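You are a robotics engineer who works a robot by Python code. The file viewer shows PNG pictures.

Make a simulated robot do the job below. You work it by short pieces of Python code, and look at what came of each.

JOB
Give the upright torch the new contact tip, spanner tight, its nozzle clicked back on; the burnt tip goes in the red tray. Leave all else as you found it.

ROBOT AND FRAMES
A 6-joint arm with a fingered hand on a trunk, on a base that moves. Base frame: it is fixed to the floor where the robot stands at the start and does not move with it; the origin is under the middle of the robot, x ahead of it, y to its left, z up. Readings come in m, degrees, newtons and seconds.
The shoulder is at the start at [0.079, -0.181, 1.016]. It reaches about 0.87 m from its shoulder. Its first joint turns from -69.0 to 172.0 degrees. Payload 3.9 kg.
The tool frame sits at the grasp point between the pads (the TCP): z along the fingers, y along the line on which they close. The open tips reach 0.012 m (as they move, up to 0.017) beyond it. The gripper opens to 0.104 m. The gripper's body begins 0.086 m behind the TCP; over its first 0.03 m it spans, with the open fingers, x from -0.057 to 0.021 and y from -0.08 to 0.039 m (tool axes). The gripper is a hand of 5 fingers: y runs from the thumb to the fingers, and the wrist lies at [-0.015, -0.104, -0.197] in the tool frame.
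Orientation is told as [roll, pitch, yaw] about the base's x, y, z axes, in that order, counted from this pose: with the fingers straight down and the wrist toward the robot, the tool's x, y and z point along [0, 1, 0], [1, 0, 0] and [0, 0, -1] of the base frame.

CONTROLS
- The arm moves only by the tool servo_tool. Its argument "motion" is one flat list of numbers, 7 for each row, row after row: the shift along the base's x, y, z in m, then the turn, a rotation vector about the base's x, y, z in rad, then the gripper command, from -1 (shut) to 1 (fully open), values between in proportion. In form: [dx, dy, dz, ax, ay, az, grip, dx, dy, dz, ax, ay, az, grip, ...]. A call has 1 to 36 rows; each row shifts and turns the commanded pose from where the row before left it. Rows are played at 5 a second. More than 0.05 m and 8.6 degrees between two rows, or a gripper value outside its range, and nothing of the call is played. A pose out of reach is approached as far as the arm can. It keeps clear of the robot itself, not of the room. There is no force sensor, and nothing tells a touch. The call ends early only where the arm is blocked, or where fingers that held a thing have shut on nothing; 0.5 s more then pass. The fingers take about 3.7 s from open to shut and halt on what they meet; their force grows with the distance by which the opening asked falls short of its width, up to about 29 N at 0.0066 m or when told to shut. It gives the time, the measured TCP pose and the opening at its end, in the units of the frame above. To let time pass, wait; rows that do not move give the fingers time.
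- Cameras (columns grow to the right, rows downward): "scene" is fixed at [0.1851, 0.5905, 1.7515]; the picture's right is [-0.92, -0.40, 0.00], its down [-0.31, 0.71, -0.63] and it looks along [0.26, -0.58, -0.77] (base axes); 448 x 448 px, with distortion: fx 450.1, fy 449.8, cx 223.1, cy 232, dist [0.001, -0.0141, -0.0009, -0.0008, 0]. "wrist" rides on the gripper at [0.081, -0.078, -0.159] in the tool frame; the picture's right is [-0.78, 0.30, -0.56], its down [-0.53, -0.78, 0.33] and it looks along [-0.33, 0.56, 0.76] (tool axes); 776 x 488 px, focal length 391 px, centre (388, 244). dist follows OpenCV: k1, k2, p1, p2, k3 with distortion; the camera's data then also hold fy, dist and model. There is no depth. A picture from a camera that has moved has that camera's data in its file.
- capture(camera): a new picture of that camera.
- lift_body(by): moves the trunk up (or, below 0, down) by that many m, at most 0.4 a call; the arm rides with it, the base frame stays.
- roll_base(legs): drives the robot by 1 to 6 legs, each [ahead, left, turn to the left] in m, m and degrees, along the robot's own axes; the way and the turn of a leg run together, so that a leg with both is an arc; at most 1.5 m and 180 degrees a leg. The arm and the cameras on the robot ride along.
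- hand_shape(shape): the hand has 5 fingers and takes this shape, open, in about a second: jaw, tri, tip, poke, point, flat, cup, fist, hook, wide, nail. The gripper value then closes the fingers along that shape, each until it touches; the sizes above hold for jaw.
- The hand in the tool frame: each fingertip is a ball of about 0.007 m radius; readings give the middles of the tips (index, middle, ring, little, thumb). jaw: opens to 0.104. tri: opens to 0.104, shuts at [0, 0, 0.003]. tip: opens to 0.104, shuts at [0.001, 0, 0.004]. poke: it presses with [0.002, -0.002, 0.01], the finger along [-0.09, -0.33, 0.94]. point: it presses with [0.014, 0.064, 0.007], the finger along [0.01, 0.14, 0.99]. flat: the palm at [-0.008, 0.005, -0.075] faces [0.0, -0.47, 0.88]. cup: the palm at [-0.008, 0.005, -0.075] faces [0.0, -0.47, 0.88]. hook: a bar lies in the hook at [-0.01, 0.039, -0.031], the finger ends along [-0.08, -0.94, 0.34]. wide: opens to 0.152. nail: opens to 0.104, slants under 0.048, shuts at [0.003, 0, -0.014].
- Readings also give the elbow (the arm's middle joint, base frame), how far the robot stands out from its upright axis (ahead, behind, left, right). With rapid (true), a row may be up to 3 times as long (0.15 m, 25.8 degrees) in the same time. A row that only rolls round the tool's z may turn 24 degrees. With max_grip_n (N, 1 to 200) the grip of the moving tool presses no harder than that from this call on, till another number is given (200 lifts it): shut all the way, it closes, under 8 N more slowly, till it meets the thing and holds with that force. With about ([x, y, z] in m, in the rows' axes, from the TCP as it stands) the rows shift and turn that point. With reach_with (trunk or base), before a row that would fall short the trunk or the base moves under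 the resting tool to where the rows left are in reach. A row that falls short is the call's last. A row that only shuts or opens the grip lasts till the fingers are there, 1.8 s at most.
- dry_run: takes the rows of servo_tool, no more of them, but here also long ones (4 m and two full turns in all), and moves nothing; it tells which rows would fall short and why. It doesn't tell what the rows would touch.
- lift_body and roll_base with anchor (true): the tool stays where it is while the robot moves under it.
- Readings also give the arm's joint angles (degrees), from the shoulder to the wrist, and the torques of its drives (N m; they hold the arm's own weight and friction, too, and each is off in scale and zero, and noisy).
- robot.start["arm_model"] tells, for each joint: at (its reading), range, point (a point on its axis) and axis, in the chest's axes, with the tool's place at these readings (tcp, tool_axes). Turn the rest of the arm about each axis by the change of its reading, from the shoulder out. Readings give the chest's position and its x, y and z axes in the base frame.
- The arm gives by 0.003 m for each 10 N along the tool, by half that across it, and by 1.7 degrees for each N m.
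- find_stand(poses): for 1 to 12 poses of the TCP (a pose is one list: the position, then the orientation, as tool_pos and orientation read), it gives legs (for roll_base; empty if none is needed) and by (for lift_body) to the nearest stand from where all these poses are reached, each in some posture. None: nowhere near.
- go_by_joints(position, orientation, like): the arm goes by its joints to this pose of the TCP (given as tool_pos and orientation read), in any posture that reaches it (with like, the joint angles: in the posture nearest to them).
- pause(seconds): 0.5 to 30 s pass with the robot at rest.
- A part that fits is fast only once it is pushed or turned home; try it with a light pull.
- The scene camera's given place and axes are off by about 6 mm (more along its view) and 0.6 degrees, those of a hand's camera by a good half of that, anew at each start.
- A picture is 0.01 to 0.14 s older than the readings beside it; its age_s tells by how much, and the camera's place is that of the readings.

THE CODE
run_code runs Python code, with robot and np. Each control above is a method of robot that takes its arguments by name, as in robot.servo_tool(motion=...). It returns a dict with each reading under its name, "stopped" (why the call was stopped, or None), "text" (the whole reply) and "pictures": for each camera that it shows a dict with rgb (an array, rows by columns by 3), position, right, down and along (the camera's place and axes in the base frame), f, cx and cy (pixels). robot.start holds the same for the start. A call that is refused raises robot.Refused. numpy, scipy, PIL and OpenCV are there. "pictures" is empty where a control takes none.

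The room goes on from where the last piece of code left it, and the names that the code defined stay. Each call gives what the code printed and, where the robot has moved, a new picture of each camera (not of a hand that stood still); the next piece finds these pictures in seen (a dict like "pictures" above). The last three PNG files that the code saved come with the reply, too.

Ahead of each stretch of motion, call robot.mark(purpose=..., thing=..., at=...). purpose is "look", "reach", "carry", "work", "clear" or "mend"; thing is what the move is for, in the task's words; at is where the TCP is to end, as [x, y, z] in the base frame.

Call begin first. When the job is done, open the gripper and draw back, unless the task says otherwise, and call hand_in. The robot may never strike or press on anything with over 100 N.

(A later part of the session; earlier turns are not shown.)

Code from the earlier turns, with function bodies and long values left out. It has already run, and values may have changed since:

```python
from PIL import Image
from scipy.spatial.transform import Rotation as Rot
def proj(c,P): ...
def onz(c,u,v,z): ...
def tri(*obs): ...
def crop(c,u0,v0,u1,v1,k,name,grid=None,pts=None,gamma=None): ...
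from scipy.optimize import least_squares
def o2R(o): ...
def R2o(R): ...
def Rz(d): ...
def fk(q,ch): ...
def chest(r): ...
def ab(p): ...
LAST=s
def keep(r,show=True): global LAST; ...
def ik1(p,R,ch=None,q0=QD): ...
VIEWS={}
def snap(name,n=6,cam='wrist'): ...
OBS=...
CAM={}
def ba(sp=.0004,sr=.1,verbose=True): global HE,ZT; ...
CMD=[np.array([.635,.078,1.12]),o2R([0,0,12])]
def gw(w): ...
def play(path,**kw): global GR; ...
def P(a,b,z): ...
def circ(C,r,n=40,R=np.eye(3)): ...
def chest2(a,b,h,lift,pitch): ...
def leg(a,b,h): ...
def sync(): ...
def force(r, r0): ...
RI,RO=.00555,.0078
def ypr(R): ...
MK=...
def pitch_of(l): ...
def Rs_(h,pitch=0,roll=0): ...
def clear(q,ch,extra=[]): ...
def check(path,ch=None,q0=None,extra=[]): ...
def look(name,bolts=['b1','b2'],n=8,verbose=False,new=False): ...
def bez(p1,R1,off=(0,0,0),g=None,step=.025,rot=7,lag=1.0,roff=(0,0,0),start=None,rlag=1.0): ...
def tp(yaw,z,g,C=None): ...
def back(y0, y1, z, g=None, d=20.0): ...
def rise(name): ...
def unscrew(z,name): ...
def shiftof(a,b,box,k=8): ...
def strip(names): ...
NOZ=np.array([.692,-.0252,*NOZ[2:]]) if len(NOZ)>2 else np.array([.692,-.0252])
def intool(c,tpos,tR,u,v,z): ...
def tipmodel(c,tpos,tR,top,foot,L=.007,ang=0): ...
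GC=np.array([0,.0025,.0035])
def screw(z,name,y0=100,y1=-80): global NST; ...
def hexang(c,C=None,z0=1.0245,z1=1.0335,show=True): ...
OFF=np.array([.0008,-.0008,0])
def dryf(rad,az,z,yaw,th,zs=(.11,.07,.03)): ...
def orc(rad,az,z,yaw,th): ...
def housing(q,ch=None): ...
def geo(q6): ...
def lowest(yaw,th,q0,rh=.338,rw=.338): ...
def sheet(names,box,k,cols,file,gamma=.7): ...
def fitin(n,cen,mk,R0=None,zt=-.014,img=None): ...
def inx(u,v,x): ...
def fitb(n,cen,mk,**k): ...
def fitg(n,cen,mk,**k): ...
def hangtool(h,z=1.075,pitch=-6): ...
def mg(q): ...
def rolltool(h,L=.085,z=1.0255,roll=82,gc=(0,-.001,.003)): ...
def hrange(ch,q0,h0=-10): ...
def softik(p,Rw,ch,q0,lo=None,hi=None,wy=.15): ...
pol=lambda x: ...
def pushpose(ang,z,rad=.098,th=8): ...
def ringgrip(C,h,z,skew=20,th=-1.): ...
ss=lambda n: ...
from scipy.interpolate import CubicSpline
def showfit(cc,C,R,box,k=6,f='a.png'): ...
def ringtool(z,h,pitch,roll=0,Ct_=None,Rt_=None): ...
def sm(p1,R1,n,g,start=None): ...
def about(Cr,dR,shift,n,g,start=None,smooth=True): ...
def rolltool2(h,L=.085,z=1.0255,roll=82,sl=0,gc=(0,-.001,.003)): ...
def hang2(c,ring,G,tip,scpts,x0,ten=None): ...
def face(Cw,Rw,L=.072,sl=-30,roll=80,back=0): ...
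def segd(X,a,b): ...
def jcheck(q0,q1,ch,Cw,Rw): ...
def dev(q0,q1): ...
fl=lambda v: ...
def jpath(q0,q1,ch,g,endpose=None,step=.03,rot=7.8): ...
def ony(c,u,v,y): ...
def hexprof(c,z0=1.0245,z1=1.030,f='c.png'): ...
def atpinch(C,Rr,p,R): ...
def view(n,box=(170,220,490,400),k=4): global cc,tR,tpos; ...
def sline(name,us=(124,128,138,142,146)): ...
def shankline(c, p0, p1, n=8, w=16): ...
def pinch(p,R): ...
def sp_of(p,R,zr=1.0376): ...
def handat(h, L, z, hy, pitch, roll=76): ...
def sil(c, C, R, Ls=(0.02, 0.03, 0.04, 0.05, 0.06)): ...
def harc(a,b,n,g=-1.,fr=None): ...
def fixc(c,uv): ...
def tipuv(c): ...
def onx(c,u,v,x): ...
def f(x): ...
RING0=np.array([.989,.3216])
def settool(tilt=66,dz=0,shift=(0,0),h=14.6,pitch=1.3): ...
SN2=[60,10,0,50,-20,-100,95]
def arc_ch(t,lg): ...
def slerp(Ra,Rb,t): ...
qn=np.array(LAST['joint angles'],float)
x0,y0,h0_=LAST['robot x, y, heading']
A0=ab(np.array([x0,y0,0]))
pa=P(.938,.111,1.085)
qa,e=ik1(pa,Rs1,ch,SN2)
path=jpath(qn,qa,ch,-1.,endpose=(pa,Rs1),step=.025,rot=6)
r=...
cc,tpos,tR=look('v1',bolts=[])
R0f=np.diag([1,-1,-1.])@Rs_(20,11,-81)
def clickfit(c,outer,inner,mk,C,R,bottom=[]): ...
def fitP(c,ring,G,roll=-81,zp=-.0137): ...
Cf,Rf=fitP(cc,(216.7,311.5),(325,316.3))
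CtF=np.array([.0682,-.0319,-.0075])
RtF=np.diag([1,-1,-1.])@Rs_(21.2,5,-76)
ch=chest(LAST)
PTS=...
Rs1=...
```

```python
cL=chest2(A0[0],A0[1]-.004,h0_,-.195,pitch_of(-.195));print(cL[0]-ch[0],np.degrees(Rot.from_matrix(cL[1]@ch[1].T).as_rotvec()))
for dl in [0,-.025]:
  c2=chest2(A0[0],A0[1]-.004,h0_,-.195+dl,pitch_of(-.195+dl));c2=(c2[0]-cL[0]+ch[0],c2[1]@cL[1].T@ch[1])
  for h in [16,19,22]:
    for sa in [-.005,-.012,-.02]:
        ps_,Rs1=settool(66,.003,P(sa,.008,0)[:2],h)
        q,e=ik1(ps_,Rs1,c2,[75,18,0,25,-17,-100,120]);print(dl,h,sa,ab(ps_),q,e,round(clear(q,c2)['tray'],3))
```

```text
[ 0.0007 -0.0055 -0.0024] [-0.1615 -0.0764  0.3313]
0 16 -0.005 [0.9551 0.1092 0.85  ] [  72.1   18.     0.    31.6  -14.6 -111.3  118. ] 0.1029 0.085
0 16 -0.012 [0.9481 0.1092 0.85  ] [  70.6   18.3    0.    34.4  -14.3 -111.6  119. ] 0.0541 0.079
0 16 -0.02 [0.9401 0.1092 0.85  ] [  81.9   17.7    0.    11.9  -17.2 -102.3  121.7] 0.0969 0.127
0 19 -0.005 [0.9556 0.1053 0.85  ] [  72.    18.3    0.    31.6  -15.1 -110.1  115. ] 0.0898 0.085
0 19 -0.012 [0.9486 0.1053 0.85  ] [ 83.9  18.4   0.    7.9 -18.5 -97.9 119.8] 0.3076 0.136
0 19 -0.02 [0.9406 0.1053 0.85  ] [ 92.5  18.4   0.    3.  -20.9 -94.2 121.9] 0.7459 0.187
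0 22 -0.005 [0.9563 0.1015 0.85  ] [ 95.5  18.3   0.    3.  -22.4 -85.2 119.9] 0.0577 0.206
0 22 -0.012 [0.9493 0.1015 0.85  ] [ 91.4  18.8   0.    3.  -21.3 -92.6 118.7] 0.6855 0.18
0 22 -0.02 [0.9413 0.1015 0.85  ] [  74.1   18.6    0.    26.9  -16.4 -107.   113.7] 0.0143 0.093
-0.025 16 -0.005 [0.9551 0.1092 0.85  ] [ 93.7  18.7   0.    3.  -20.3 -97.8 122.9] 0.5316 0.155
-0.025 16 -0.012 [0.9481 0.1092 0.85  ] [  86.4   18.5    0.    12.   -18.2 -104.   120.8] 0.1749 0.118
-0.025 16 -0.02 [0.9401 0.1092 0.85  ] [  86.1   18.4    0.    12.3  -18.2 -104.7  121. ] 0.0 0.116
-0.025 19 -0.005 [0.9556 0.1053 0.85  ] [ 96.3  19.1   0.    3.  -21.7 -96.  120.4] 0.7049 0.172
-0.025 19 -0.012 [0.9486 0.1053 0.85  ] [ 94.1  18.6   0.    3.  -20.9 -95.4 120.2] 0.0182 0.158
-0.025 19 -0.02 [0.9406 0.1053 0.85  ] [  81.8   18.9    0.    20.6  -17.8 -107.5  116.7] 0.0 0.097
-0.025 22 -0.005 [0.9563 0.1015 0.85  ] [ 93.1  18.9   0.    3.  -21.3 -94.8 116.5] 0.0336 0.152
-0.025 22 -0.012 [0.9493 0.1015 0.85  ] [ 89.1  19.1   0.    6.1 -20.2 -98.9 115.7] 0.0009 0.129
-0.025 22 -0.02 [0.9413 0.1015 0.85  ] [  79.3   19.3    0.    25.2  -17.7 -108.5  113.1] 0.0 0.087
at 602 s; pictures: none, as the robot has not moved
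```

```python
def settool2(tilt,h,pitch,shift,dz):
    Rsp=Rs_(h,pitch,-tilt);R=Rsp@RtF.T
    head=Rsp@[-.12,.0105,-.0055]
    mid=np.array([*RING0,0])-.064*Rz(14.6)[:,0]+P(*shift,0)
    C=mid-Rsp@[-.064,0,-.004];C[2]=ZT+dz-head[2]
    return C-R@CtF,R
for h,pi,sa in [(17,-3,-.01),(17,-5,-.01),(19,-3,-.012),(19,-5,-.012),(19,-3,-.018),(19,-2,-.018)]:
    ps_,Rs1=settool2(66,h,pi,(sa,.008),.003)
    print(h,pi,sa,ab(ps_),R2o(Rs1).round(1),*ik1(ps_,Rs1,ch,[75,18,0,25,-17,-100,120]),[(nm,round(((ps_+Rs1@(np.array(x)*1e-3))[2]-ZT-.0025)*1e3-r_,1).item()) for nm,x,r_ in PTS[:3]])
```

```text
17 -3 -0.01 [0.9508 0.1143 0.8524] [  3.9  12.2 -94. ] [  80.    17.5    0.    16.1  -17.6 -100.4  122.5] 0.0781 [('itip', 6.9), ('ttip', 10.8), ('iDIP', 4.9)]
17 -5 -0.01 [0.9513 0.1143 0.854 ] [  5.8  12.9 -93.5] [ 79.2  17.6   0.   17.6 -17.8 -99.6 123.5] 0.0 [('itip', 8.5), ('ttip', 12.5), ('iDIP', 6.3)]
19 -3 -0.012 [0.9488 0.114  0.8524] [  3.9  12.2 -92. ] [ 84.4  17.5   0.    7.2 -19.1 -95.3 122.4] 0.0006 [('itip', 6.9), ('ttip', 10.8), ('iDIP', 4.9)]
19 -5 -0.012 [0.9492 0.114  0.854 ] [  5.8  12.9 -91.5] [  75.7   17.7    0.    24.4  -17.1 -102.2  120.8] 0.0 [('itip', 8.5), ('ttip', 12.5), ('iDIP', 6.3)]
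19 -3 -0.018 [0.9428 0.114  0.8524] [  3.9  12.2 -92. ] [  76.4   17.6    0.    22.9  -17.1 -103.2  120.3] 0.0 [('itip', 6.9), ('ttip', 10.8), ('iDIP', 4.9)]
19 -2 -0.018 [0.9425 0.1139 0.8516] [  2.9  11.9 -92.2] [  79.5   17.5    0.    16.8  -17.7 -101.   120.6] 0.0 [('itip', 6.1), ('ttip', 10.0), ('iDIP', 4.2)]
at 602 s; pictures: none, as the robot has not moved
```

```python
ps_,Rs1=settool2(66,19,-3,(-.018,.008),.003)
r0=LAST
path=sm(ps_,Rs1,9,-1.);check(path)
r=play(path);print(force(r,r0),r['fingertips'])
cc,tpos,tR=look('v2',bolts=[]);print(ab(tpos))
crop(cc,170,220,490,400,4,'a.png',grid=10,gamma=.7)
```

```text
rows 9 ik 0.0002 margin [ 94.  41.  21. 147.   3.  52.] {'torch': 0.121, 'block': 0.132, 'noz': 0.244, 'tray': 0.073, 'table': -0.01, 'wall': 0.553, 'board': 0.056}
stopped: None | t 604.7 pos [0.8991, 0.3089, 0.8486] ori [4.2, 12.1, -92.0] w 0.0 q [76.1, 17.2, 0.0, 23.4, -17.5, -103.3, 120.8]
   off cmd mm [ 0.6  1.4 -3.8] deg [-0.12 -0.33 -0.11]
[ 1.7 -0.4 -1.5] [[0.0049, 0.0037, -0.014], [-0.0098, -0.002, -0.0589], [-0.0253, -0.0042, -0.0663], [-0.0367, -0.006, -0.0708], [0.0035, -0.0079, -0.0157]]
v2 1 res 0.28 tool-cmd [ 1.2  2.7 -3.6]
[0.9445 0.1163 0.8488]
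at 605 s; pictures: scene, wrist, a.png
```

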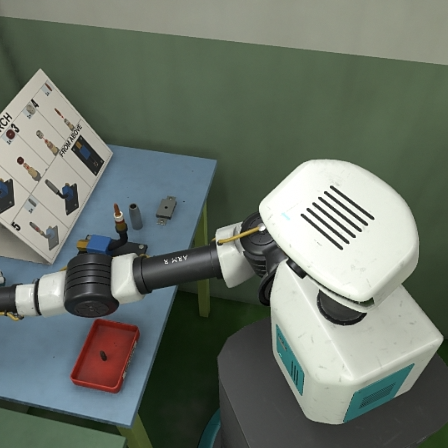

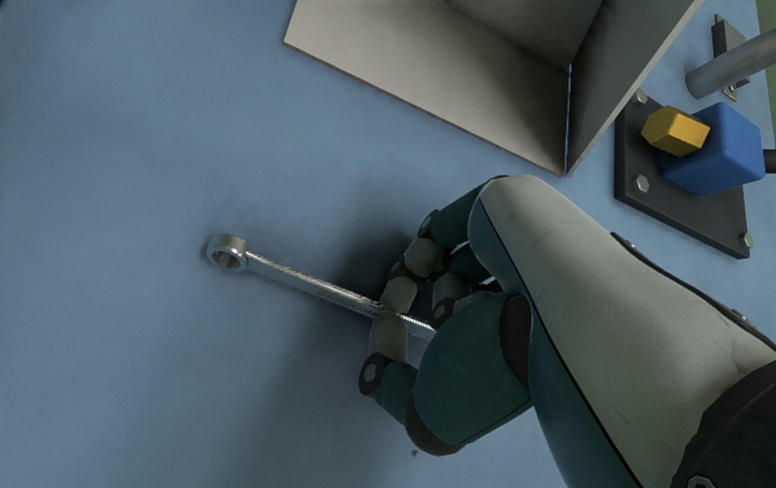

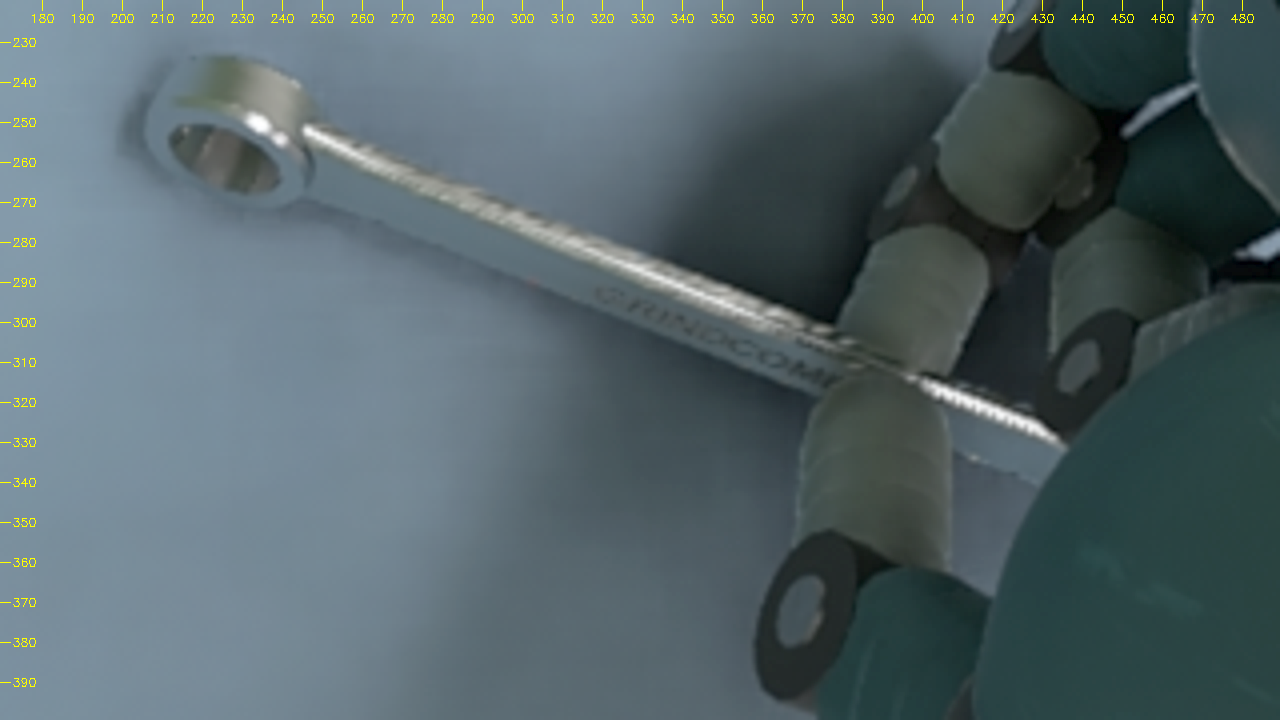

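```python
R0f=np.diag([1,-1,-1.])@Rs_(2,11,-78)
Ct,Rt=fitin('v2',(225.7,259),{'G':(322.5,293.7)},zt=0.,R0=R0f,img=-(VIEWS['v2']['flt']@[1,0,-1.]))
Cf,Rf=fitP(cc,(225.7,259),(322.5,293.7),roll=-76)
print(tpos+tR@Cf,ypr(tR@Rf),onz(cc,225.7,259,ZT+.0105),tpos+tR@[.004,-.002,-.014])
showfit(cc,tpos+tR@Cf,tR@Rf,(195,225,265,280),14)
```

```text
v2 ring [ 75.5 -11.   -2.4] ypr in hand [  3.9   8.2 -82.3] world [0.9755 0.3156 0.8592] [  2.6   3.  -70.6] shank centre at pinch [  3.2  -1.9 -12.2] res 0.12
[ 0.0753 -0.0107 -0.0022  3.2025  9.4798] [ 0.7  0.2  0.6  0.4  1.7 -0.2  0.6]
[0.9749 0.3163 0.8587] [  2.1   4.4 -64.1] [0.9751 0.3166 0.8604] [0.9026 0.309  0.8632]
at 605 s; pictures: a.png
```

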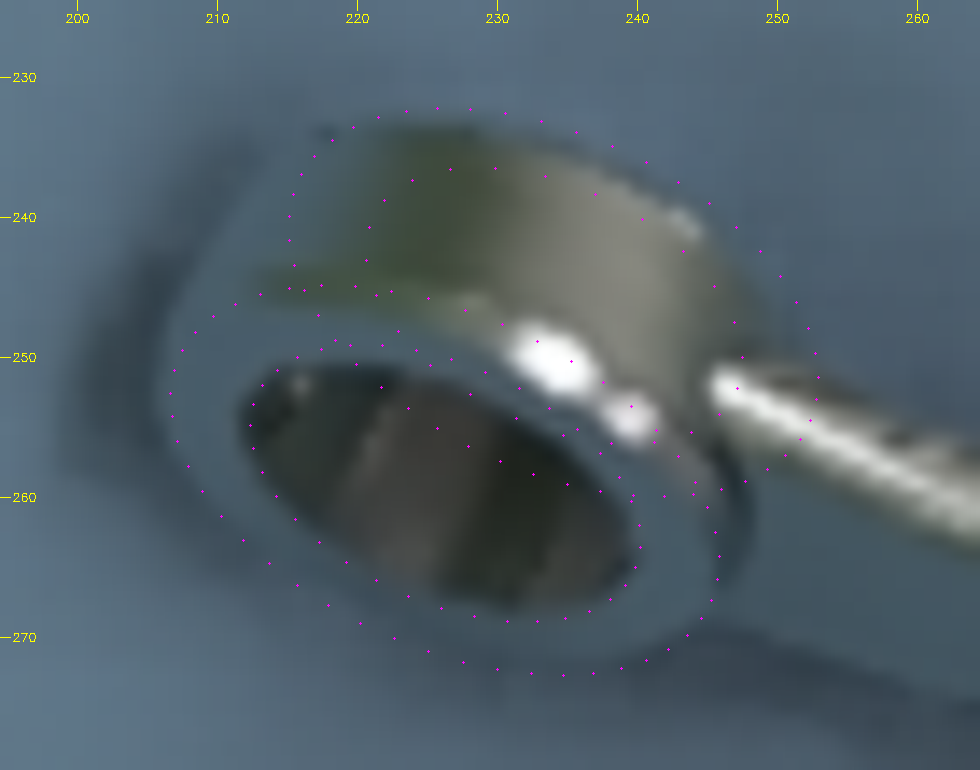

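```python
Cr=CMD[0]+CMD[1]@[.004,-.002,-.014]
dR=Rs_(14,1.3,4)@Rs_(2.6,3,0).T
print(ypr(dR@tR@Rt))
path=about(Cr,dR,P(.008,-.003,-.0015),5,-1.)
p1,R1,_=path[-1];rt=-Rz(14)[:,1]
path+=[(p1,R1,gw(.006)),(p1+.003*rt+[0,0,.0007],R1,gw(.010)),(p1+.007*rt+[0,0,.0015],R1,gw(.014)),(p1+.011*rt+[0,0,.003],R1,gw(.018)),(p1+.013*rt+[0,0,.006],R1,gw(.022))]
check(path)
r=play(path);print(force(r,r0),r['fingertips'])
cc,tpos,tR=look('v3',bolts=[]);print(ab(tpos))
crop(cc,170,220,490,400,4,'a.png',grid=10,gamma=.7)
```

```text
[ 14.    1.3 -66.5]
rows 10 ik 0.0003 margin [ 95.  41.  24. 147.  10.  53.] {'torch': 0.104, 'block': 0.123, 'noz': 0.229, 'tray': 0.072, 'table': -0.011, 'wall': 0.546, 'board': 0.038}
stopped: None | t 608.1 pos [0.9125, 0.2955, 0.8541] ori [5.6, 16.5, -80.4] w 0.0231 q [68.6, 20.8, 0.0, 39.3, -11.8, -104.2, 107.9]
   off cmd mm [ 2.4  1.4 -2.9] deg [ 0.22 -0.27 -0.13]
[0.  0.3 0.7] [[0.0029, 0.0189, -0.0141], [-0.009, -0.0041, -0.0462], [-0.0257, -0.0074, -0.0552], [-0.0358, -0.0084, -0.0622], [0.0022, -0.0195, -0.0148]]
v3 0 res None tool-cmd [ 2.4  2.  -3. ]
[0.9541 0.0999 0.854 ]
at 608 s; pictures: scene, wrist, a.png
```

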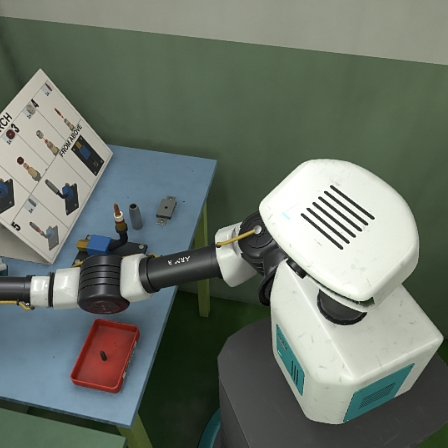

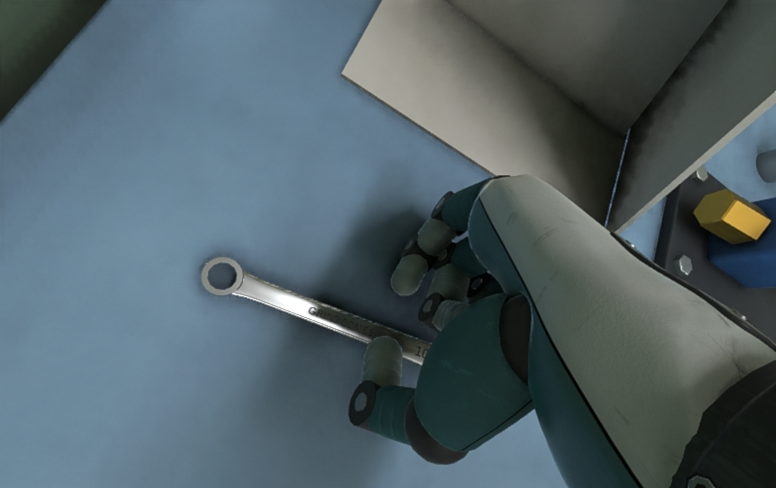

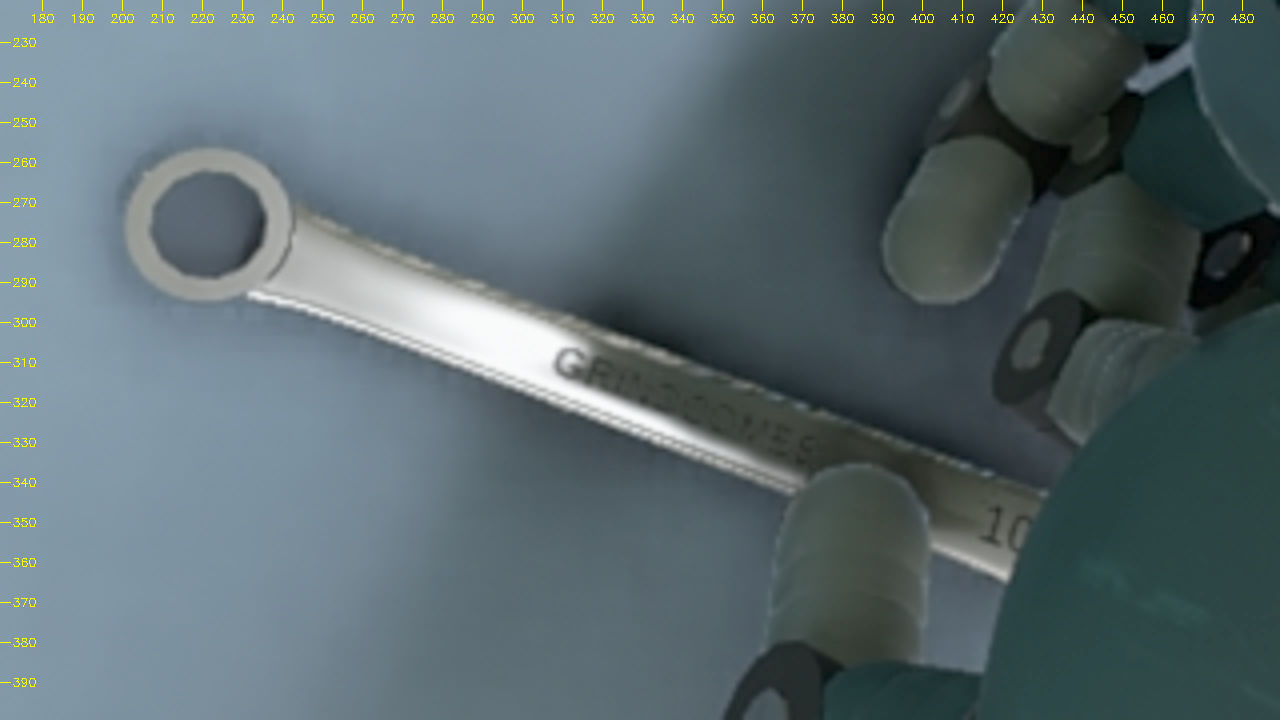

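```python
A_=onz(cc,221,275,ZT+.0073);B_=onz(cc,421,352,ZT+.004);print('ring',A_,'was',RING0,'heading',np.degrees(np.arctan2(*(A_-B_)[1::-1])))
for k in ['W2','W3','W4','W5','W6','W7','W8','W9','W10']:
    rd=VIEWS[k].get('read')
    if rd: print(k,rd['time'],rd['shape'],rd['width'],rd['tool_pos'],rd['orientation'],rd['joint angles'],(np.array(rd['fingertips'])[[0,1,4]]*1e3).round(1).tolist())
sheet(['W3','W4','W5','W6','W7','W8','W9','W10'],(260,190,520,440),2,4,'a.png')
print(GC,OFF)
ch=chest(LAST);x0,y0,h0_=LAST['robot x, y, heading'];lg=leg(.057,.165,12.2);print(lg)
cN=arc_ch(1,lg);cU=arc_ch(0,lg)
for z in [1.1,1.13]:
    qN,e=ik1([NOZ[0],NOZ[1],z],o2R([0,0,25]),cN,[35,17,0,74,26,-75,-17]);cl=[clear(qN,arc_ch(t,lg)) for t in np.linspace(0,1,31)];print(qN,e,{k:round(min(c[k] for c in cl),3) for k in cl[0]},ab(fk(qN,cU)[0]))
```

```text
ring [0.983  0.3216 0.8572] was [0.989  0.3216] heading 15.667218526918525
W2 12.9 tri 0.1021 [0.6355, 0.0776, 1.1206] [0.1, -0.2, 11.9] [41.7, -0.8, 0.0, 97.8, -0.9, -102.1, 0.1] [[7.7, 57.8, 2.3], [-8.5, 58.8, 3.9], [0.1, -59.7, 1.8]]
W3 14.3 tri 0.0581 [0.6472, 0.0822, 1.0774] [0.1, 0.2, 44.9] [42.1, 8.2, 0.0, 89.7, 27.2, -99.0, -24.3] [[8.8, 35.8, 3.9], [-8.4, 36.5, 3.7], [0.1, -35.9, 2.7]]
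W4 15.6 tri 0.0397 [0.6495, 0.0797, 1.0271] [0.3, 0.1, 24.9] [35.0, 3.2, 0.0, 90.4, 11.0, -89.0, -10.3] [[8.8, 26.5, 3.9], [-7.5, 27.1, 3.6], [-0.2, -26.8, 3.0]]
W5 17.3 tri 0.0208 [0.6489, 0.0785, 1.0276] [0.3, -0.1, 25.1] [35.0, 3.4, 0.0, 90.4, 11.1, -89.1, -10.4] [[10.2, 15.9, 3.7], [-7.8, 18.3, 2.5], [0.7, -17.4, 2.1]]
W6 19.5 tri 0.0176 [0.6487, 0.0808, 1.0514] [0.3, 0.0, 25.1] [37.1, 3.3, 0.0, 92.0, 11.1, -92.7, -9.8] [[8.2, 16.6, 4.2], [-9.3, 16.6, 3.9], [-0.3, -17.7, 2.2]]
W7 22.0 tri 0.0176 [0.6635, 0.044, 1.1183] [0.3, -0.1, 25.1] [45.0, 9.3, 0.0, 91.3, 17.3, -99.8, -8.7] [[8.2, 16.6, 4.2], [-9.3, 16.6, 3.9], [-0.3, -17.7, 2.2]]
W8 24.3 tri 0.0171 [0.6888, -0.0245, 0.9633] [0.3, -0.1, 25.1] [35.9, 17.1, 0.0, 73.8, 25.8, -74.8, -17.3] [[8.2, 15.9, 3.8], [-10.3, 17.0, 3.4], [-0.3, -17.7, 2.2]]
W9 26.0 tri 0.0171 [0.6901, -0.0246, 0.8969] [0.3, -0.1, 25.1] [34.6, 15.6, 0.0, 64.1, 26.1, -64.6, -21.6] [[8.3, 15.2, 4.1], [-10.3, 17.0, 3.4], [0.2, -16.8, 3.6]]
W10 28.6 tri 0.0461 [0.6894, -0.0259, 0.9598] [0.3, 0.0, 25.1] [35.7, 17.1, 0.0, 73.4, 25.9, -74.3, -17.5] [[9.1, 30.4, 3.9], [-7.9, 29.6, 3.8], [0.2, -31.3, 3.1]]
[0.     0.0025 0.0035] [ 0.0008 -0.0008  0.    ]
[-0.1179469832383634, 0.027360226896922923, -34.400000000000006]
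[ 46.1  19.4   0.   82.5  27.1 -92.5 -12.4] 0.0 {'torch': 0.075, 'block': 0.164, 'noz': 0.16, 'tray': 0.203, 'table': 0.226, 'wall': 0.259, 'board': 0.109} [0.8711 0.2465 1.0997]
[ 49.3  19.6   0.   83.   27.1 -96.  -11.8] 0.0 {'torch': 0.095, 'block': 0.195, 'noz': 0.191, 'tray': 0.216, 'table': 0.24, 'wall': 0.258, 'board': 0.123} [0.8717 0.2459 1.1305]
at 608 s; pictures: none, as the robot has not moved
```

```python
p1=CMD[0]+P(-.004,.018,.035);R1=o2R([4,6,-60])
path=bez(p1,R1,off=P(0,-.004,.006),g=gw(.035),step=.012,rlag=1.5);check(path)
robot.mark(purpose='clear',thing='spanner',at=fl(p1+[0,0,.195]))
play(path)
c=snap('v4');Image.fromarray(c['rgb']).save('b.png')
r=keep(robot.lift_body(by=.193));sync();print(r['trunk travel left (down, up)'])
sheet(['W3','W4','W5','W6','W7','W8','W9','W10'],(260,190,520,440),2,4,'a.png')
```

```text
rows 5 ik 0.0 margin [102.  41.  39. 141.   9.  67.] {'torch': 0.105, 'block': 0.124, 'noz': 0.231, 'tray': 0.061, 'table': 0.006, 'wall': 0.546, 'board': 0.039}
stopped: None | t 609.5 pos [0.9048, 0.311, 0.888] ori [4.2, 6.0, -59.9] w 0.035 q [66.2, 17.1, 0.0, 47.8, -23.3, -104.0, 86.7]
   off cmd mm [ 2.4  0.2 -4. ] deg [ 0.1  -0.17  0.08]
stopped: None | t 612.6 pos [0.9036, 0.3114, 1.0796] ori [4.2, 6.1, -60.1] w 0.035 q [69.5, 15.3, 0.0, 26.5, -25.9, -93.5, 91.4]
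[-0.438, 0.019]
at 613 s; pictures: scene, wrist, b.png
```

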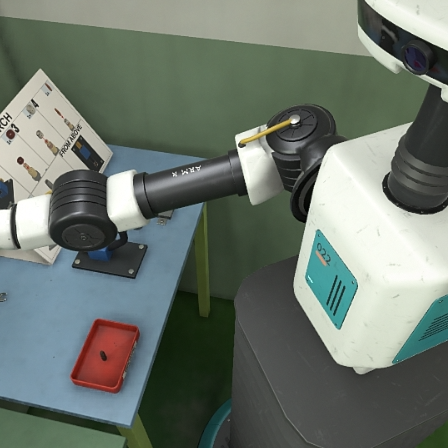

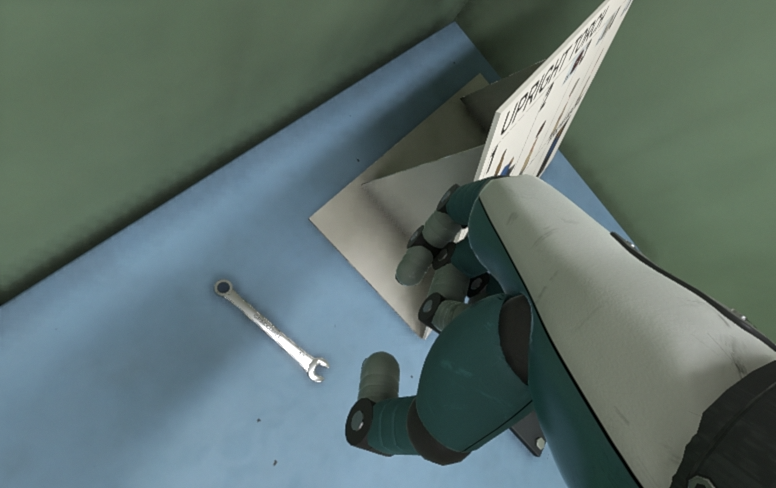

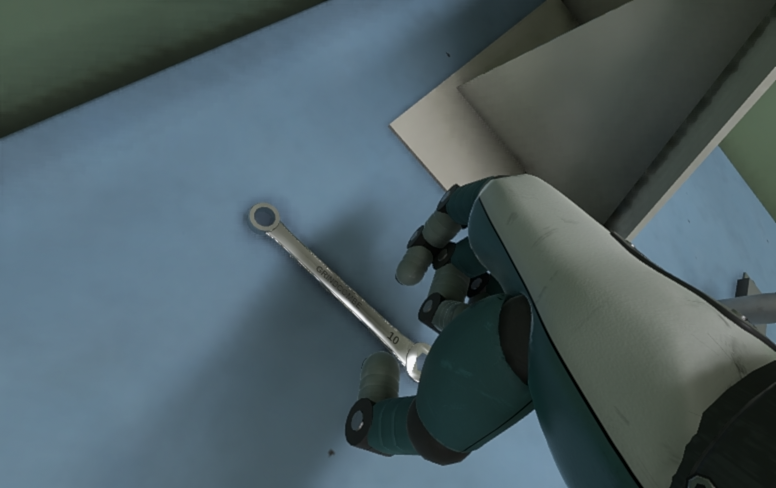

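```python
ch=chest(LAST);qn=np.array(LAST['joint angles'],float)
pa=P(.875,.2,1.1);Ra=o2R([0,0,50]);qa,e=ik1(pa,Ra,ch,[45,19,0,80,20,-92,0])
x0,y0,h0_=LAST['robot x, y, heading'];lg=leg(.057,.165,12.2)
cl=[clear(qa,arc_ch(t,lg)) for t in np.linspace(0,1,31)];mn={k:round(min(c[k] for c in cl),3) for k in cl[0]};print(qa,e,mn,ab(fk(qa,arc_ch(1,lg))[0]))
GO=gw(.046)
robot.mark(purpose='reach',thing='nozzle',at=[float(NOZ[0]),float(NOZ[1]),.896])
if min(mn.values())>.05:
    r=keep(robot.hand_shape(shape='tri'));GR=1.
    path=jpath(qn,qa,ch,GO,endpose=(pa,Ra),step=.03,rot=8.2);check(path)
    r=play(path)
    r=keep(robot.roll_base(legs=[lg]));sync();print(r['robot x, y, heading'])
    cc,tpos,tR=look('z1',bolts=['b1','b2','b3','b4'])
    sheet(['W3','W4','W5','W6','W7','W8','W9','W10'],(260,190,520,440),2,4,'nz.png')
```

```text
[ 41.9  24.    0.   87.4  26.2 -92.4  -4. ] 0.0002 {'torch': 0.083, 'block': 0.162, 'noz': 0.158, 'tray': 0.2, 'table': 0.216, 'wall': 0.239, 'board': 0.1} [ 0.6495 -0.2051  1.098 ]
stopped: None | t 613.5 pos [0.9038, 0.3112, 1.0805] ori [4.2, 6.0, -60.1] w 0.0949 q [69.6, 15.3, 0.0, 26.6, -25.9, -93.6, 91.4]
rows 17 ik 0.0 margin [102.  39.  28. 138.  22.  86.] {'torch': 0.096, 'block': 0.198, 'noz': 0.252, 'tray': 0.201, 'table': 0.209, 'wall': 0.506, 'board': 0.067}
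stopped: None | t 617.4 pos [0.8137, 0.378, 1.1023] ori [-0.3, 0.1, 50.2] w 0.0454 q [42.2, 23.5, 0.0, 87.7, 25.4, -93.0, -4.3]
   off cmd mm [-0.6  0.4  2.3] deg [-0.27 -0.17  0.2 ]
stopped: None | t 620.0 pos [0.6746, -0.0669, 1.1019] ori [0.0, -0.1, 15.8] w 0.0454 q [42.1, 23.7, 0.0, 87.6, 25.8, -92.9, -4.0]
[0.0234, 0.1773, 12.1]
z1 10 res 0.3 tool-cmd [ 0.5  0.2 -0.1]
at 620 s; pictures: scene, wrist
```

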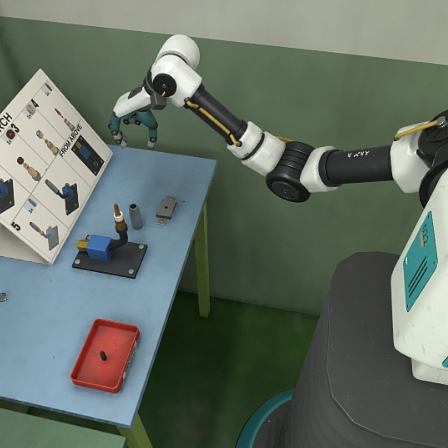

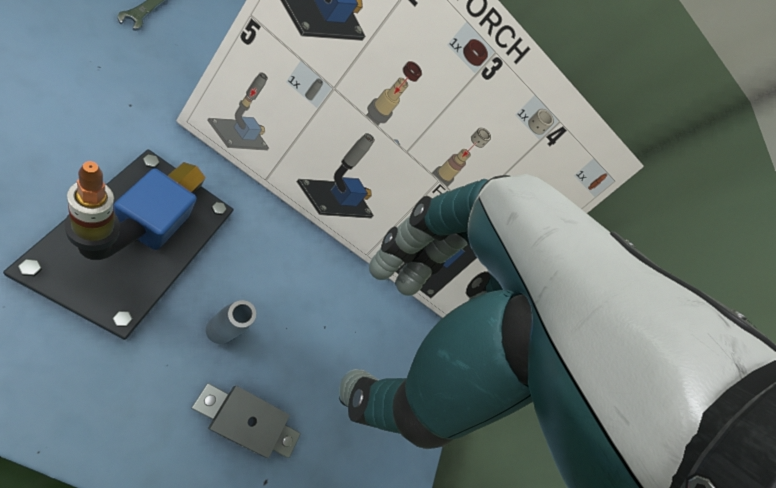

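```python
sheet(['W3','W4','W5','W6','W7','W8','W9','W10'],(280,190,500,440),2,4,'a.png')
print(onz(cc,241.3,313.5,.926),NOZ,onz(cc,89.5,168.5,1.0535),hexang(cc))
print(tri((cc,241.3,313.5),(CAM['u7'],271.2,220.2),(CAM['u9'],379.5,20.5)))
for k in ['W5','W6','W7']: print(k,force(VIEWS[k]['read'],VIEWS['W4']['read']))
crop(cc,50,145,270,355,4,'b.png',grid=10)
```

```text
[ 0.6914 -0.0251  0.926 ] [ 0.692  -0.0252  0.9266] [0.6501 0.0787 1.0535] (13.0, np.float64(79.5), np.float64(11.2))
(array([ 0.6922, -0.0255,  0.9252]), [0.0006, 0.001, 0.0006])
W5 [-0.2 -0.1 -0.2]
W6 [ 0.  -0.2 -1. ]
W7 [-0.6  0.  -0.6]
at 620 s; pictures: a.png, b.png
```

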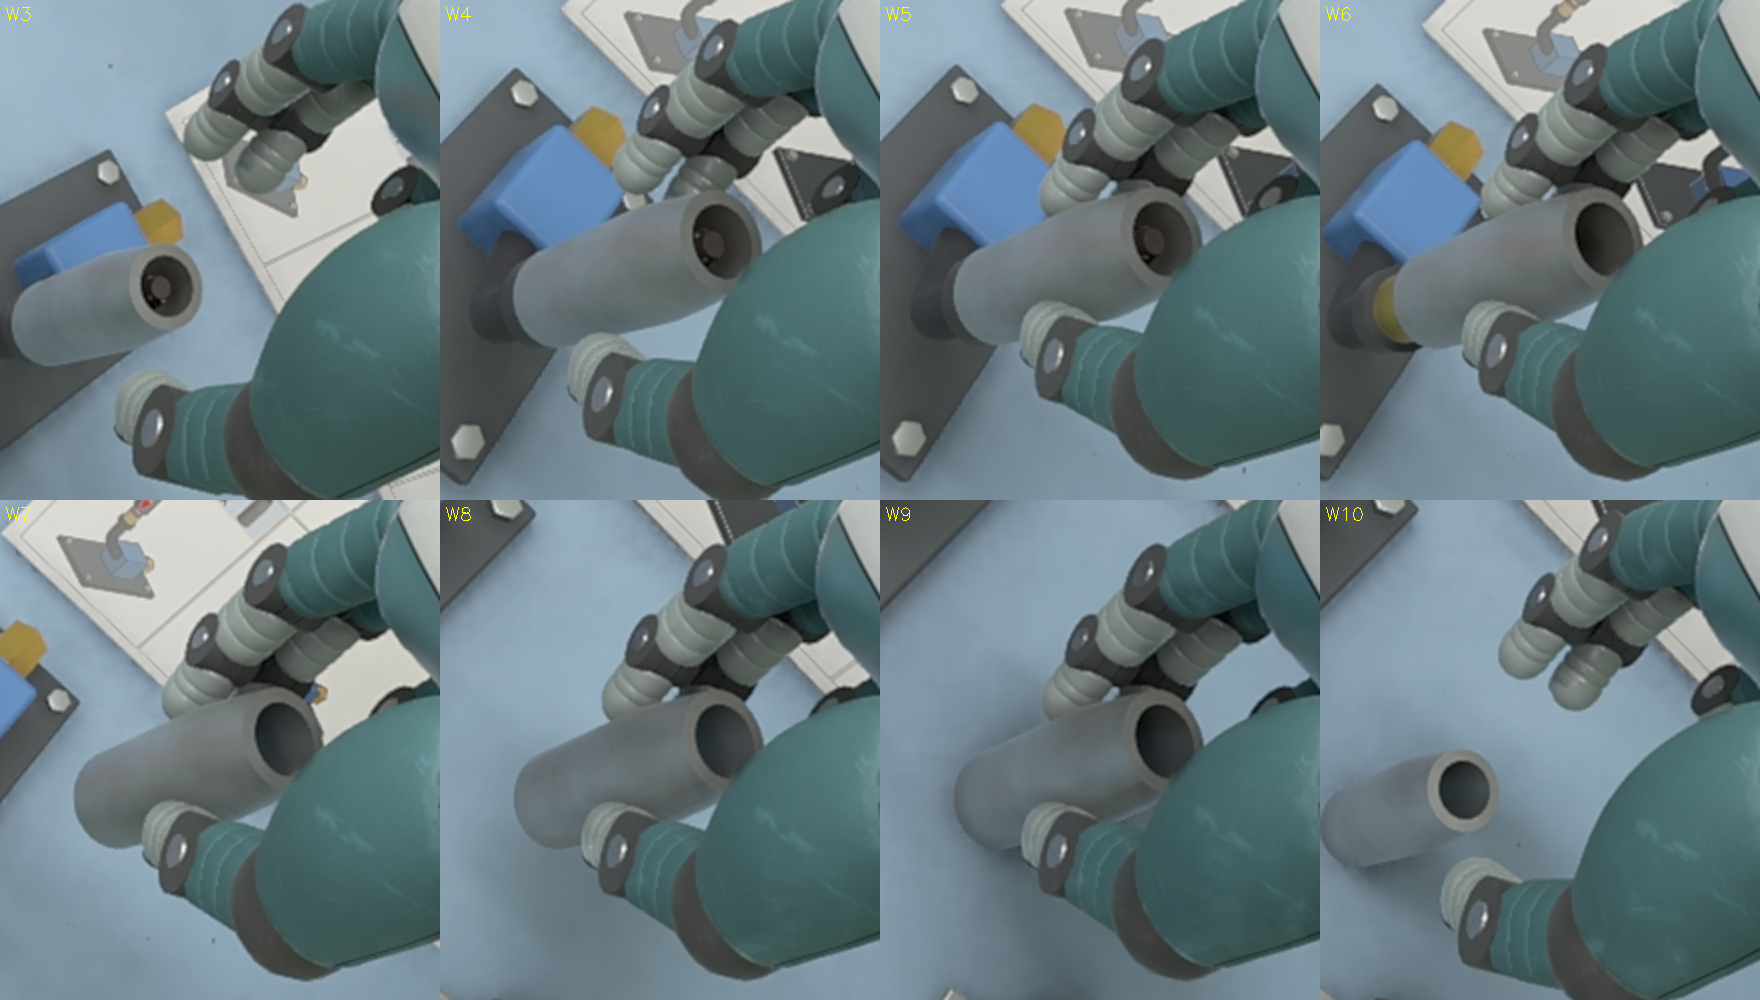

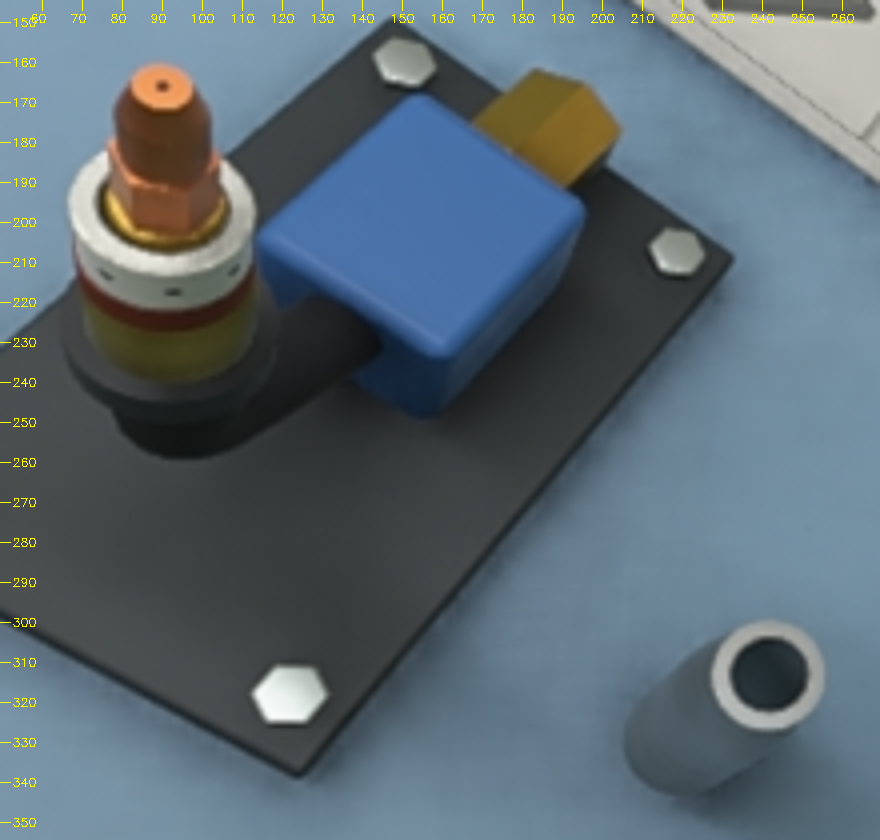

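```python
R25=o2R([0,0,25]);pgz=np.array([.6898,-.0258,.8965])
p0,Ra=CMD[0].copy(),CMD[1].copy()
path=[]
for t in ss(14):
    u=min(1,t/.7);u=1-(1-u)**2
    path.append((np.r_[p0[:2]+(pgz[:2]-p0[:2])*u,p0[2]+(pgz[2]-p0[2])*t],slerp(Ra,R25,u),GO))
check(path);play(path)
cc,tpos,tR=look('z2',bolts=['b1','b2','b3','b4'])
print((tR.T@(NOZ-tpos)*1e3).round(1))
pts=proj(cc,circ(np.array([*NOZ[:2],.926]),.008,40,np.eye(3)))
crop(cc,280,190,520,440,4,'a.png',grid=10,pts=pts)
```

```text
rows 14 ik 0.0001 margin [101.  38.  57. 138.  23. 150.] {'torch': 0.057, 'block': 0.056, 'noz': -0.028, 'tray': 0.261, 'table': 0.034, 'wall': 0.238, 'board': 0.128}
stopped: None | t 623.4 pos [0.6904, -0.026, 0.8945] ori [0.2, 0.1, 25.0] w 0.0454 q [35.4, 15.4, 0.0, 62.5, 25.8, -64.0, -22.3]
   off cmd mm [ 0.6 -0.2 -2. ] deg [ 0.14  0.18 -0.  ]
z2 b3 no
z2 b4 no
z2 3 res 0.14 tool-cmd [ 1.1  0.2 -1.8]
[  0.    1.1 -31.9]
at 623 s; pictures: scene, wrist, a.png
```

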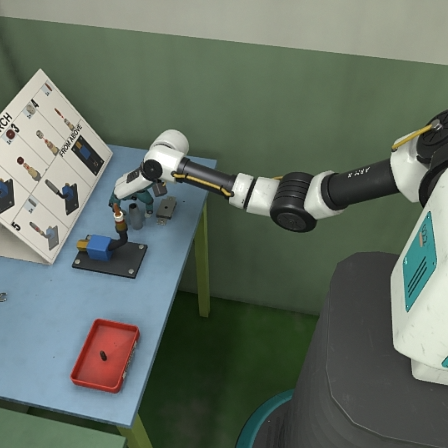

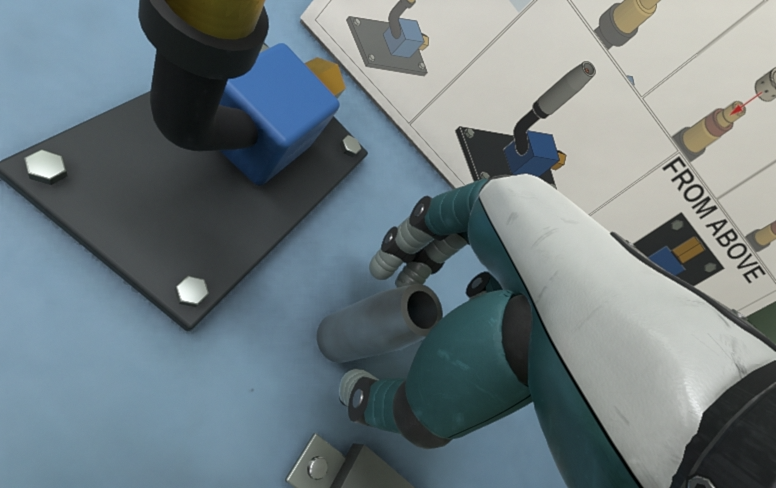

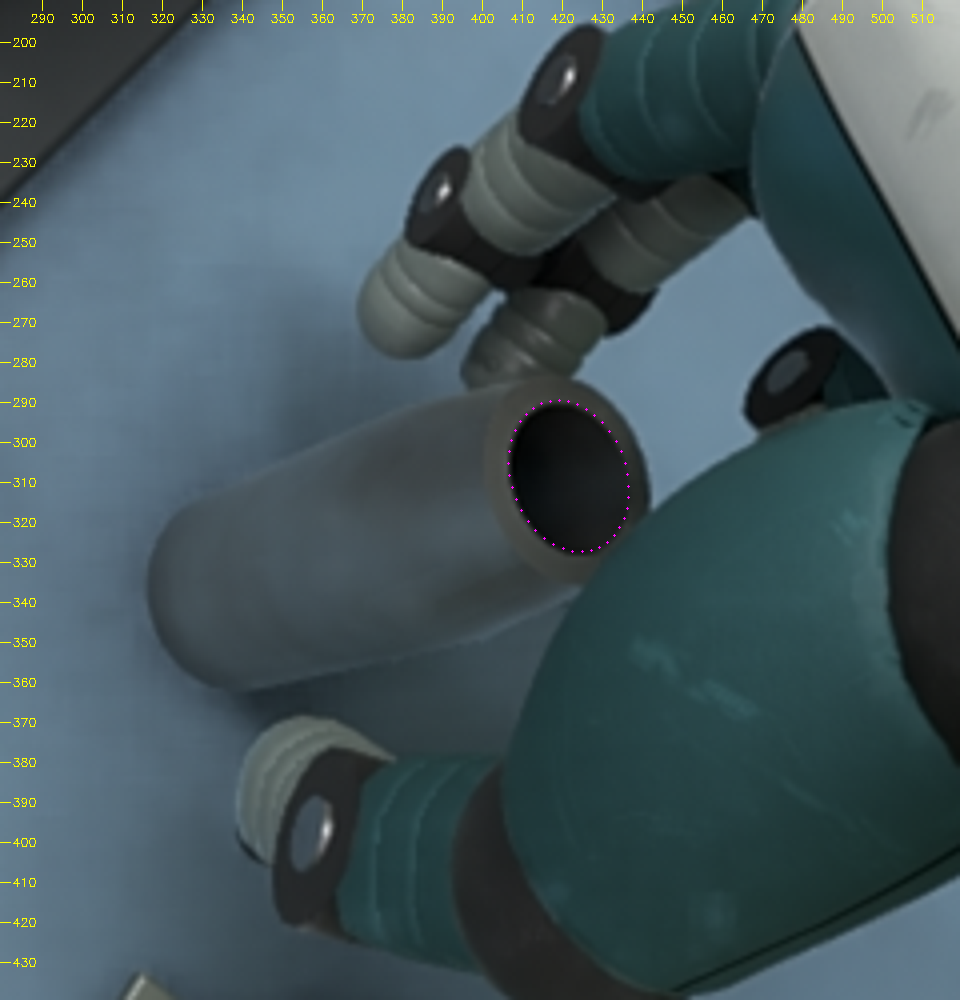

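```python
p1=CMD[0]-.001*R25[:,1]
r=play([(p1,R25,gw(.034)),(p1,R25,-1.),(p1,R25,-1.)]);print(r['fingertips'])
cc,tpos,tR=look('z3',bolts=['b1','b2'])
def nozfit(c,p,R):
    # axis of the held nozzle in the tool frame, from mouth rim and outline
    g=c['flt']@[.3,.59,.11];bl=c['flt'][...,2]-c['flt'][...,0]
    return g,bl
pts=np.vstack([proj(cc,circ(np.array([*NOZ[:2],.926]),.008,40,np.eye(3))),proj(cc,circ(np.array([*NOZ[:2],ZT]),.014,40,np.eye(3)))])
crop(cc,300,250,460,390,6,'a.png',grid=10,pts=pts,gamma=.8)
```

```text
stopped: None | t 625.7 pos [0.6884, -0.0268, 0.8951] ori [0.2, 0.1, 25.0] w 0.0229 q [35.2, 15.5, 0.0, 63.0, 25.9, -64.3, -22.1]
   off cmd mm [-0.5 -0.6 -1.4] deg [ 0.14  0.18 -0.  ]
[[0.0074, 0.0192, 0.0028], [-0.0086, 0.0168, 0.003], [-0.0243, -0.0068, -0.0625], [-0.037, -0.0086, -0.0683], [0.0006, -0.0166, 0.0022]]
z3 3 res 0.32 tool-cmd [ 1.  -0.2 -1.4]
at 626 s; pictures: scene, wrist, a.png
```

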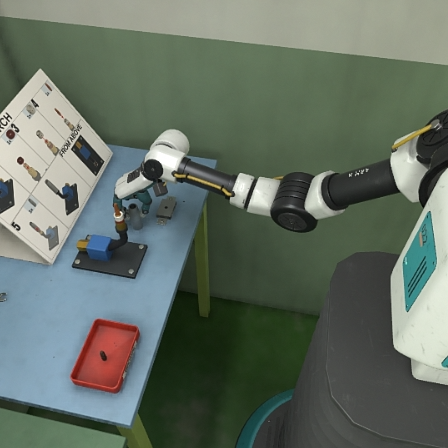

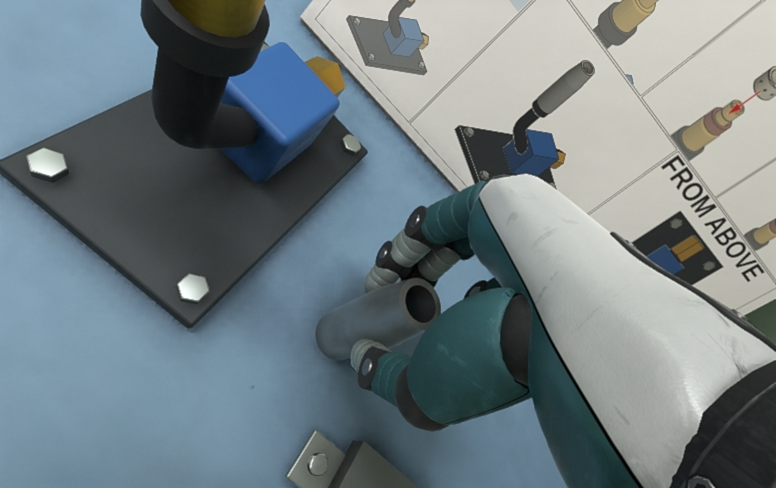

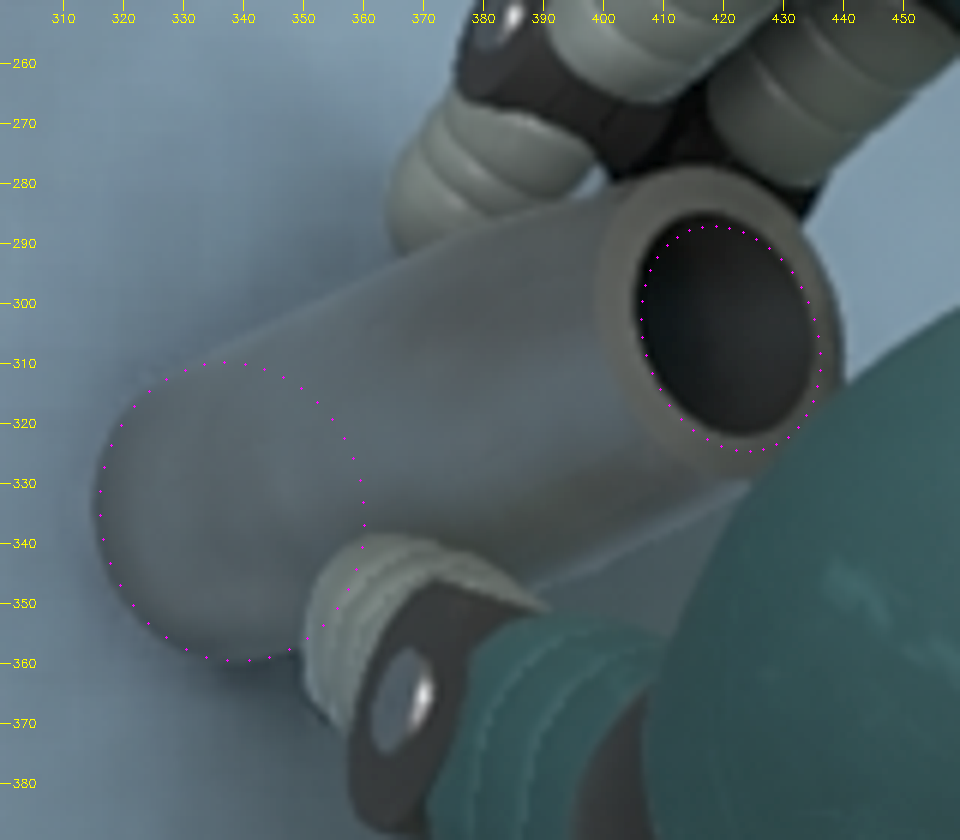

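```python
Bn=tR.T@(np.array([NOZ[0],NOZ[1],ZT])-tpos);print(Bn)
TN=np.array([.6510,.0796])
pe=np.array([*TN,1.0635])-R25@Bn;print(pe)
p0=CMD[0].copy()
W=np.array([p0,p0+[0,0,.05],p0+[-.002,.006,.14],p0+(pe-p0)*[.3,.3,0]+[0,0,.198],p0+(pe-p0)*[.7,.7,0]+[0,0,.218],pe])
s=np.r_[0,np.cumsum(np.linalg.norm(np.diff(W,axis=0),axis=1))];cs=CubicSpline(s/s[-1],W,bc_type='natural')
path=[(cs(f),R25,-1.) for f in ss(17)];check(path)
print([(round(np.linalg.norm((p+R25@Bn)[:2]-TN)*1e3),round(((p+R25@Bn)[2]-1.0535)*1e3)) for p,_,_ in path])
robot.mark(purpose='carry',thing='nozzle onto the torch',at=[float(pe[0]),float(pe[1]),1.026])
r=play(path);print(r['fingertips'])
cc,tpos,tR=look('z4',bolts=['b1','b2','b3','b4'])
Bw=tpos+tR@Bn;print(Bw)
pts=np.vstack([proj(cc,circ(Bw+[0,0,.076],.008,40,np.eye(3))),proj(cc,circ(Bw,.014,40,np.eye(3))),proj(cc,circ(np.array([*TN,1.021]),.0102,40,np.eye(3)))])
crop(cc,270,250,460,390,6,'a.png',grid=10,pts=pts,gamma=.8)
s=snap('s_z4',n=10,cam='scene');crop(s,90,160,150,240,10,'b.png',grid=10)
```

```text
[0.0001 0.0025 0.0452]
[0.6488 0.0784 1.1087]
rows 17 ik 0.0001 margin [101.  27.  51. 138.  15. 150.] {'torch': 0.038, 'block': 0.056, 'noz': -0.027, 'tray': 0.263, 'table': 0.037, 'wall': 0.258, 'board': 0.13}
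[(112, -199), (112, -191), (112, -178), (112, -162), (112, -142), (112, -120), (110, -96), (107, -71), (102, -46), (92, -23), (78, -3), (59, 9), (40, 15), (23, 15), (11, 13), (3, 11), (0, 10)]
stopped: None | t 629.6 pos [0.6485, 0.0767, 1.1077] ori [0.0, 0.2, 24.8] w 0.0193 q [43.2, 3.4, 0.0, 93.1, 11.2, -99.9, -8.9]
   off cmd mm [-0.3 -1.7 -1. ] deg [-0.08  0.18 -0.2 ]
[[0.0075, 0.0182, 0.0027], [-0.009, 0.0151, 0.0027], [-0.0258, -0.0035, -0.0662], [-0.0368, -0.0048, -0.0712], [-0.0004, -0.0163, 0.0026]]
z4 b4 no
z4 16 res 0.39 tool-cmd [ 0.7 -0.2 -1. ]
[0.6515 0.0794 1.0625]
at 630 s; pictures: scene, wrist, a.png, b.png
```

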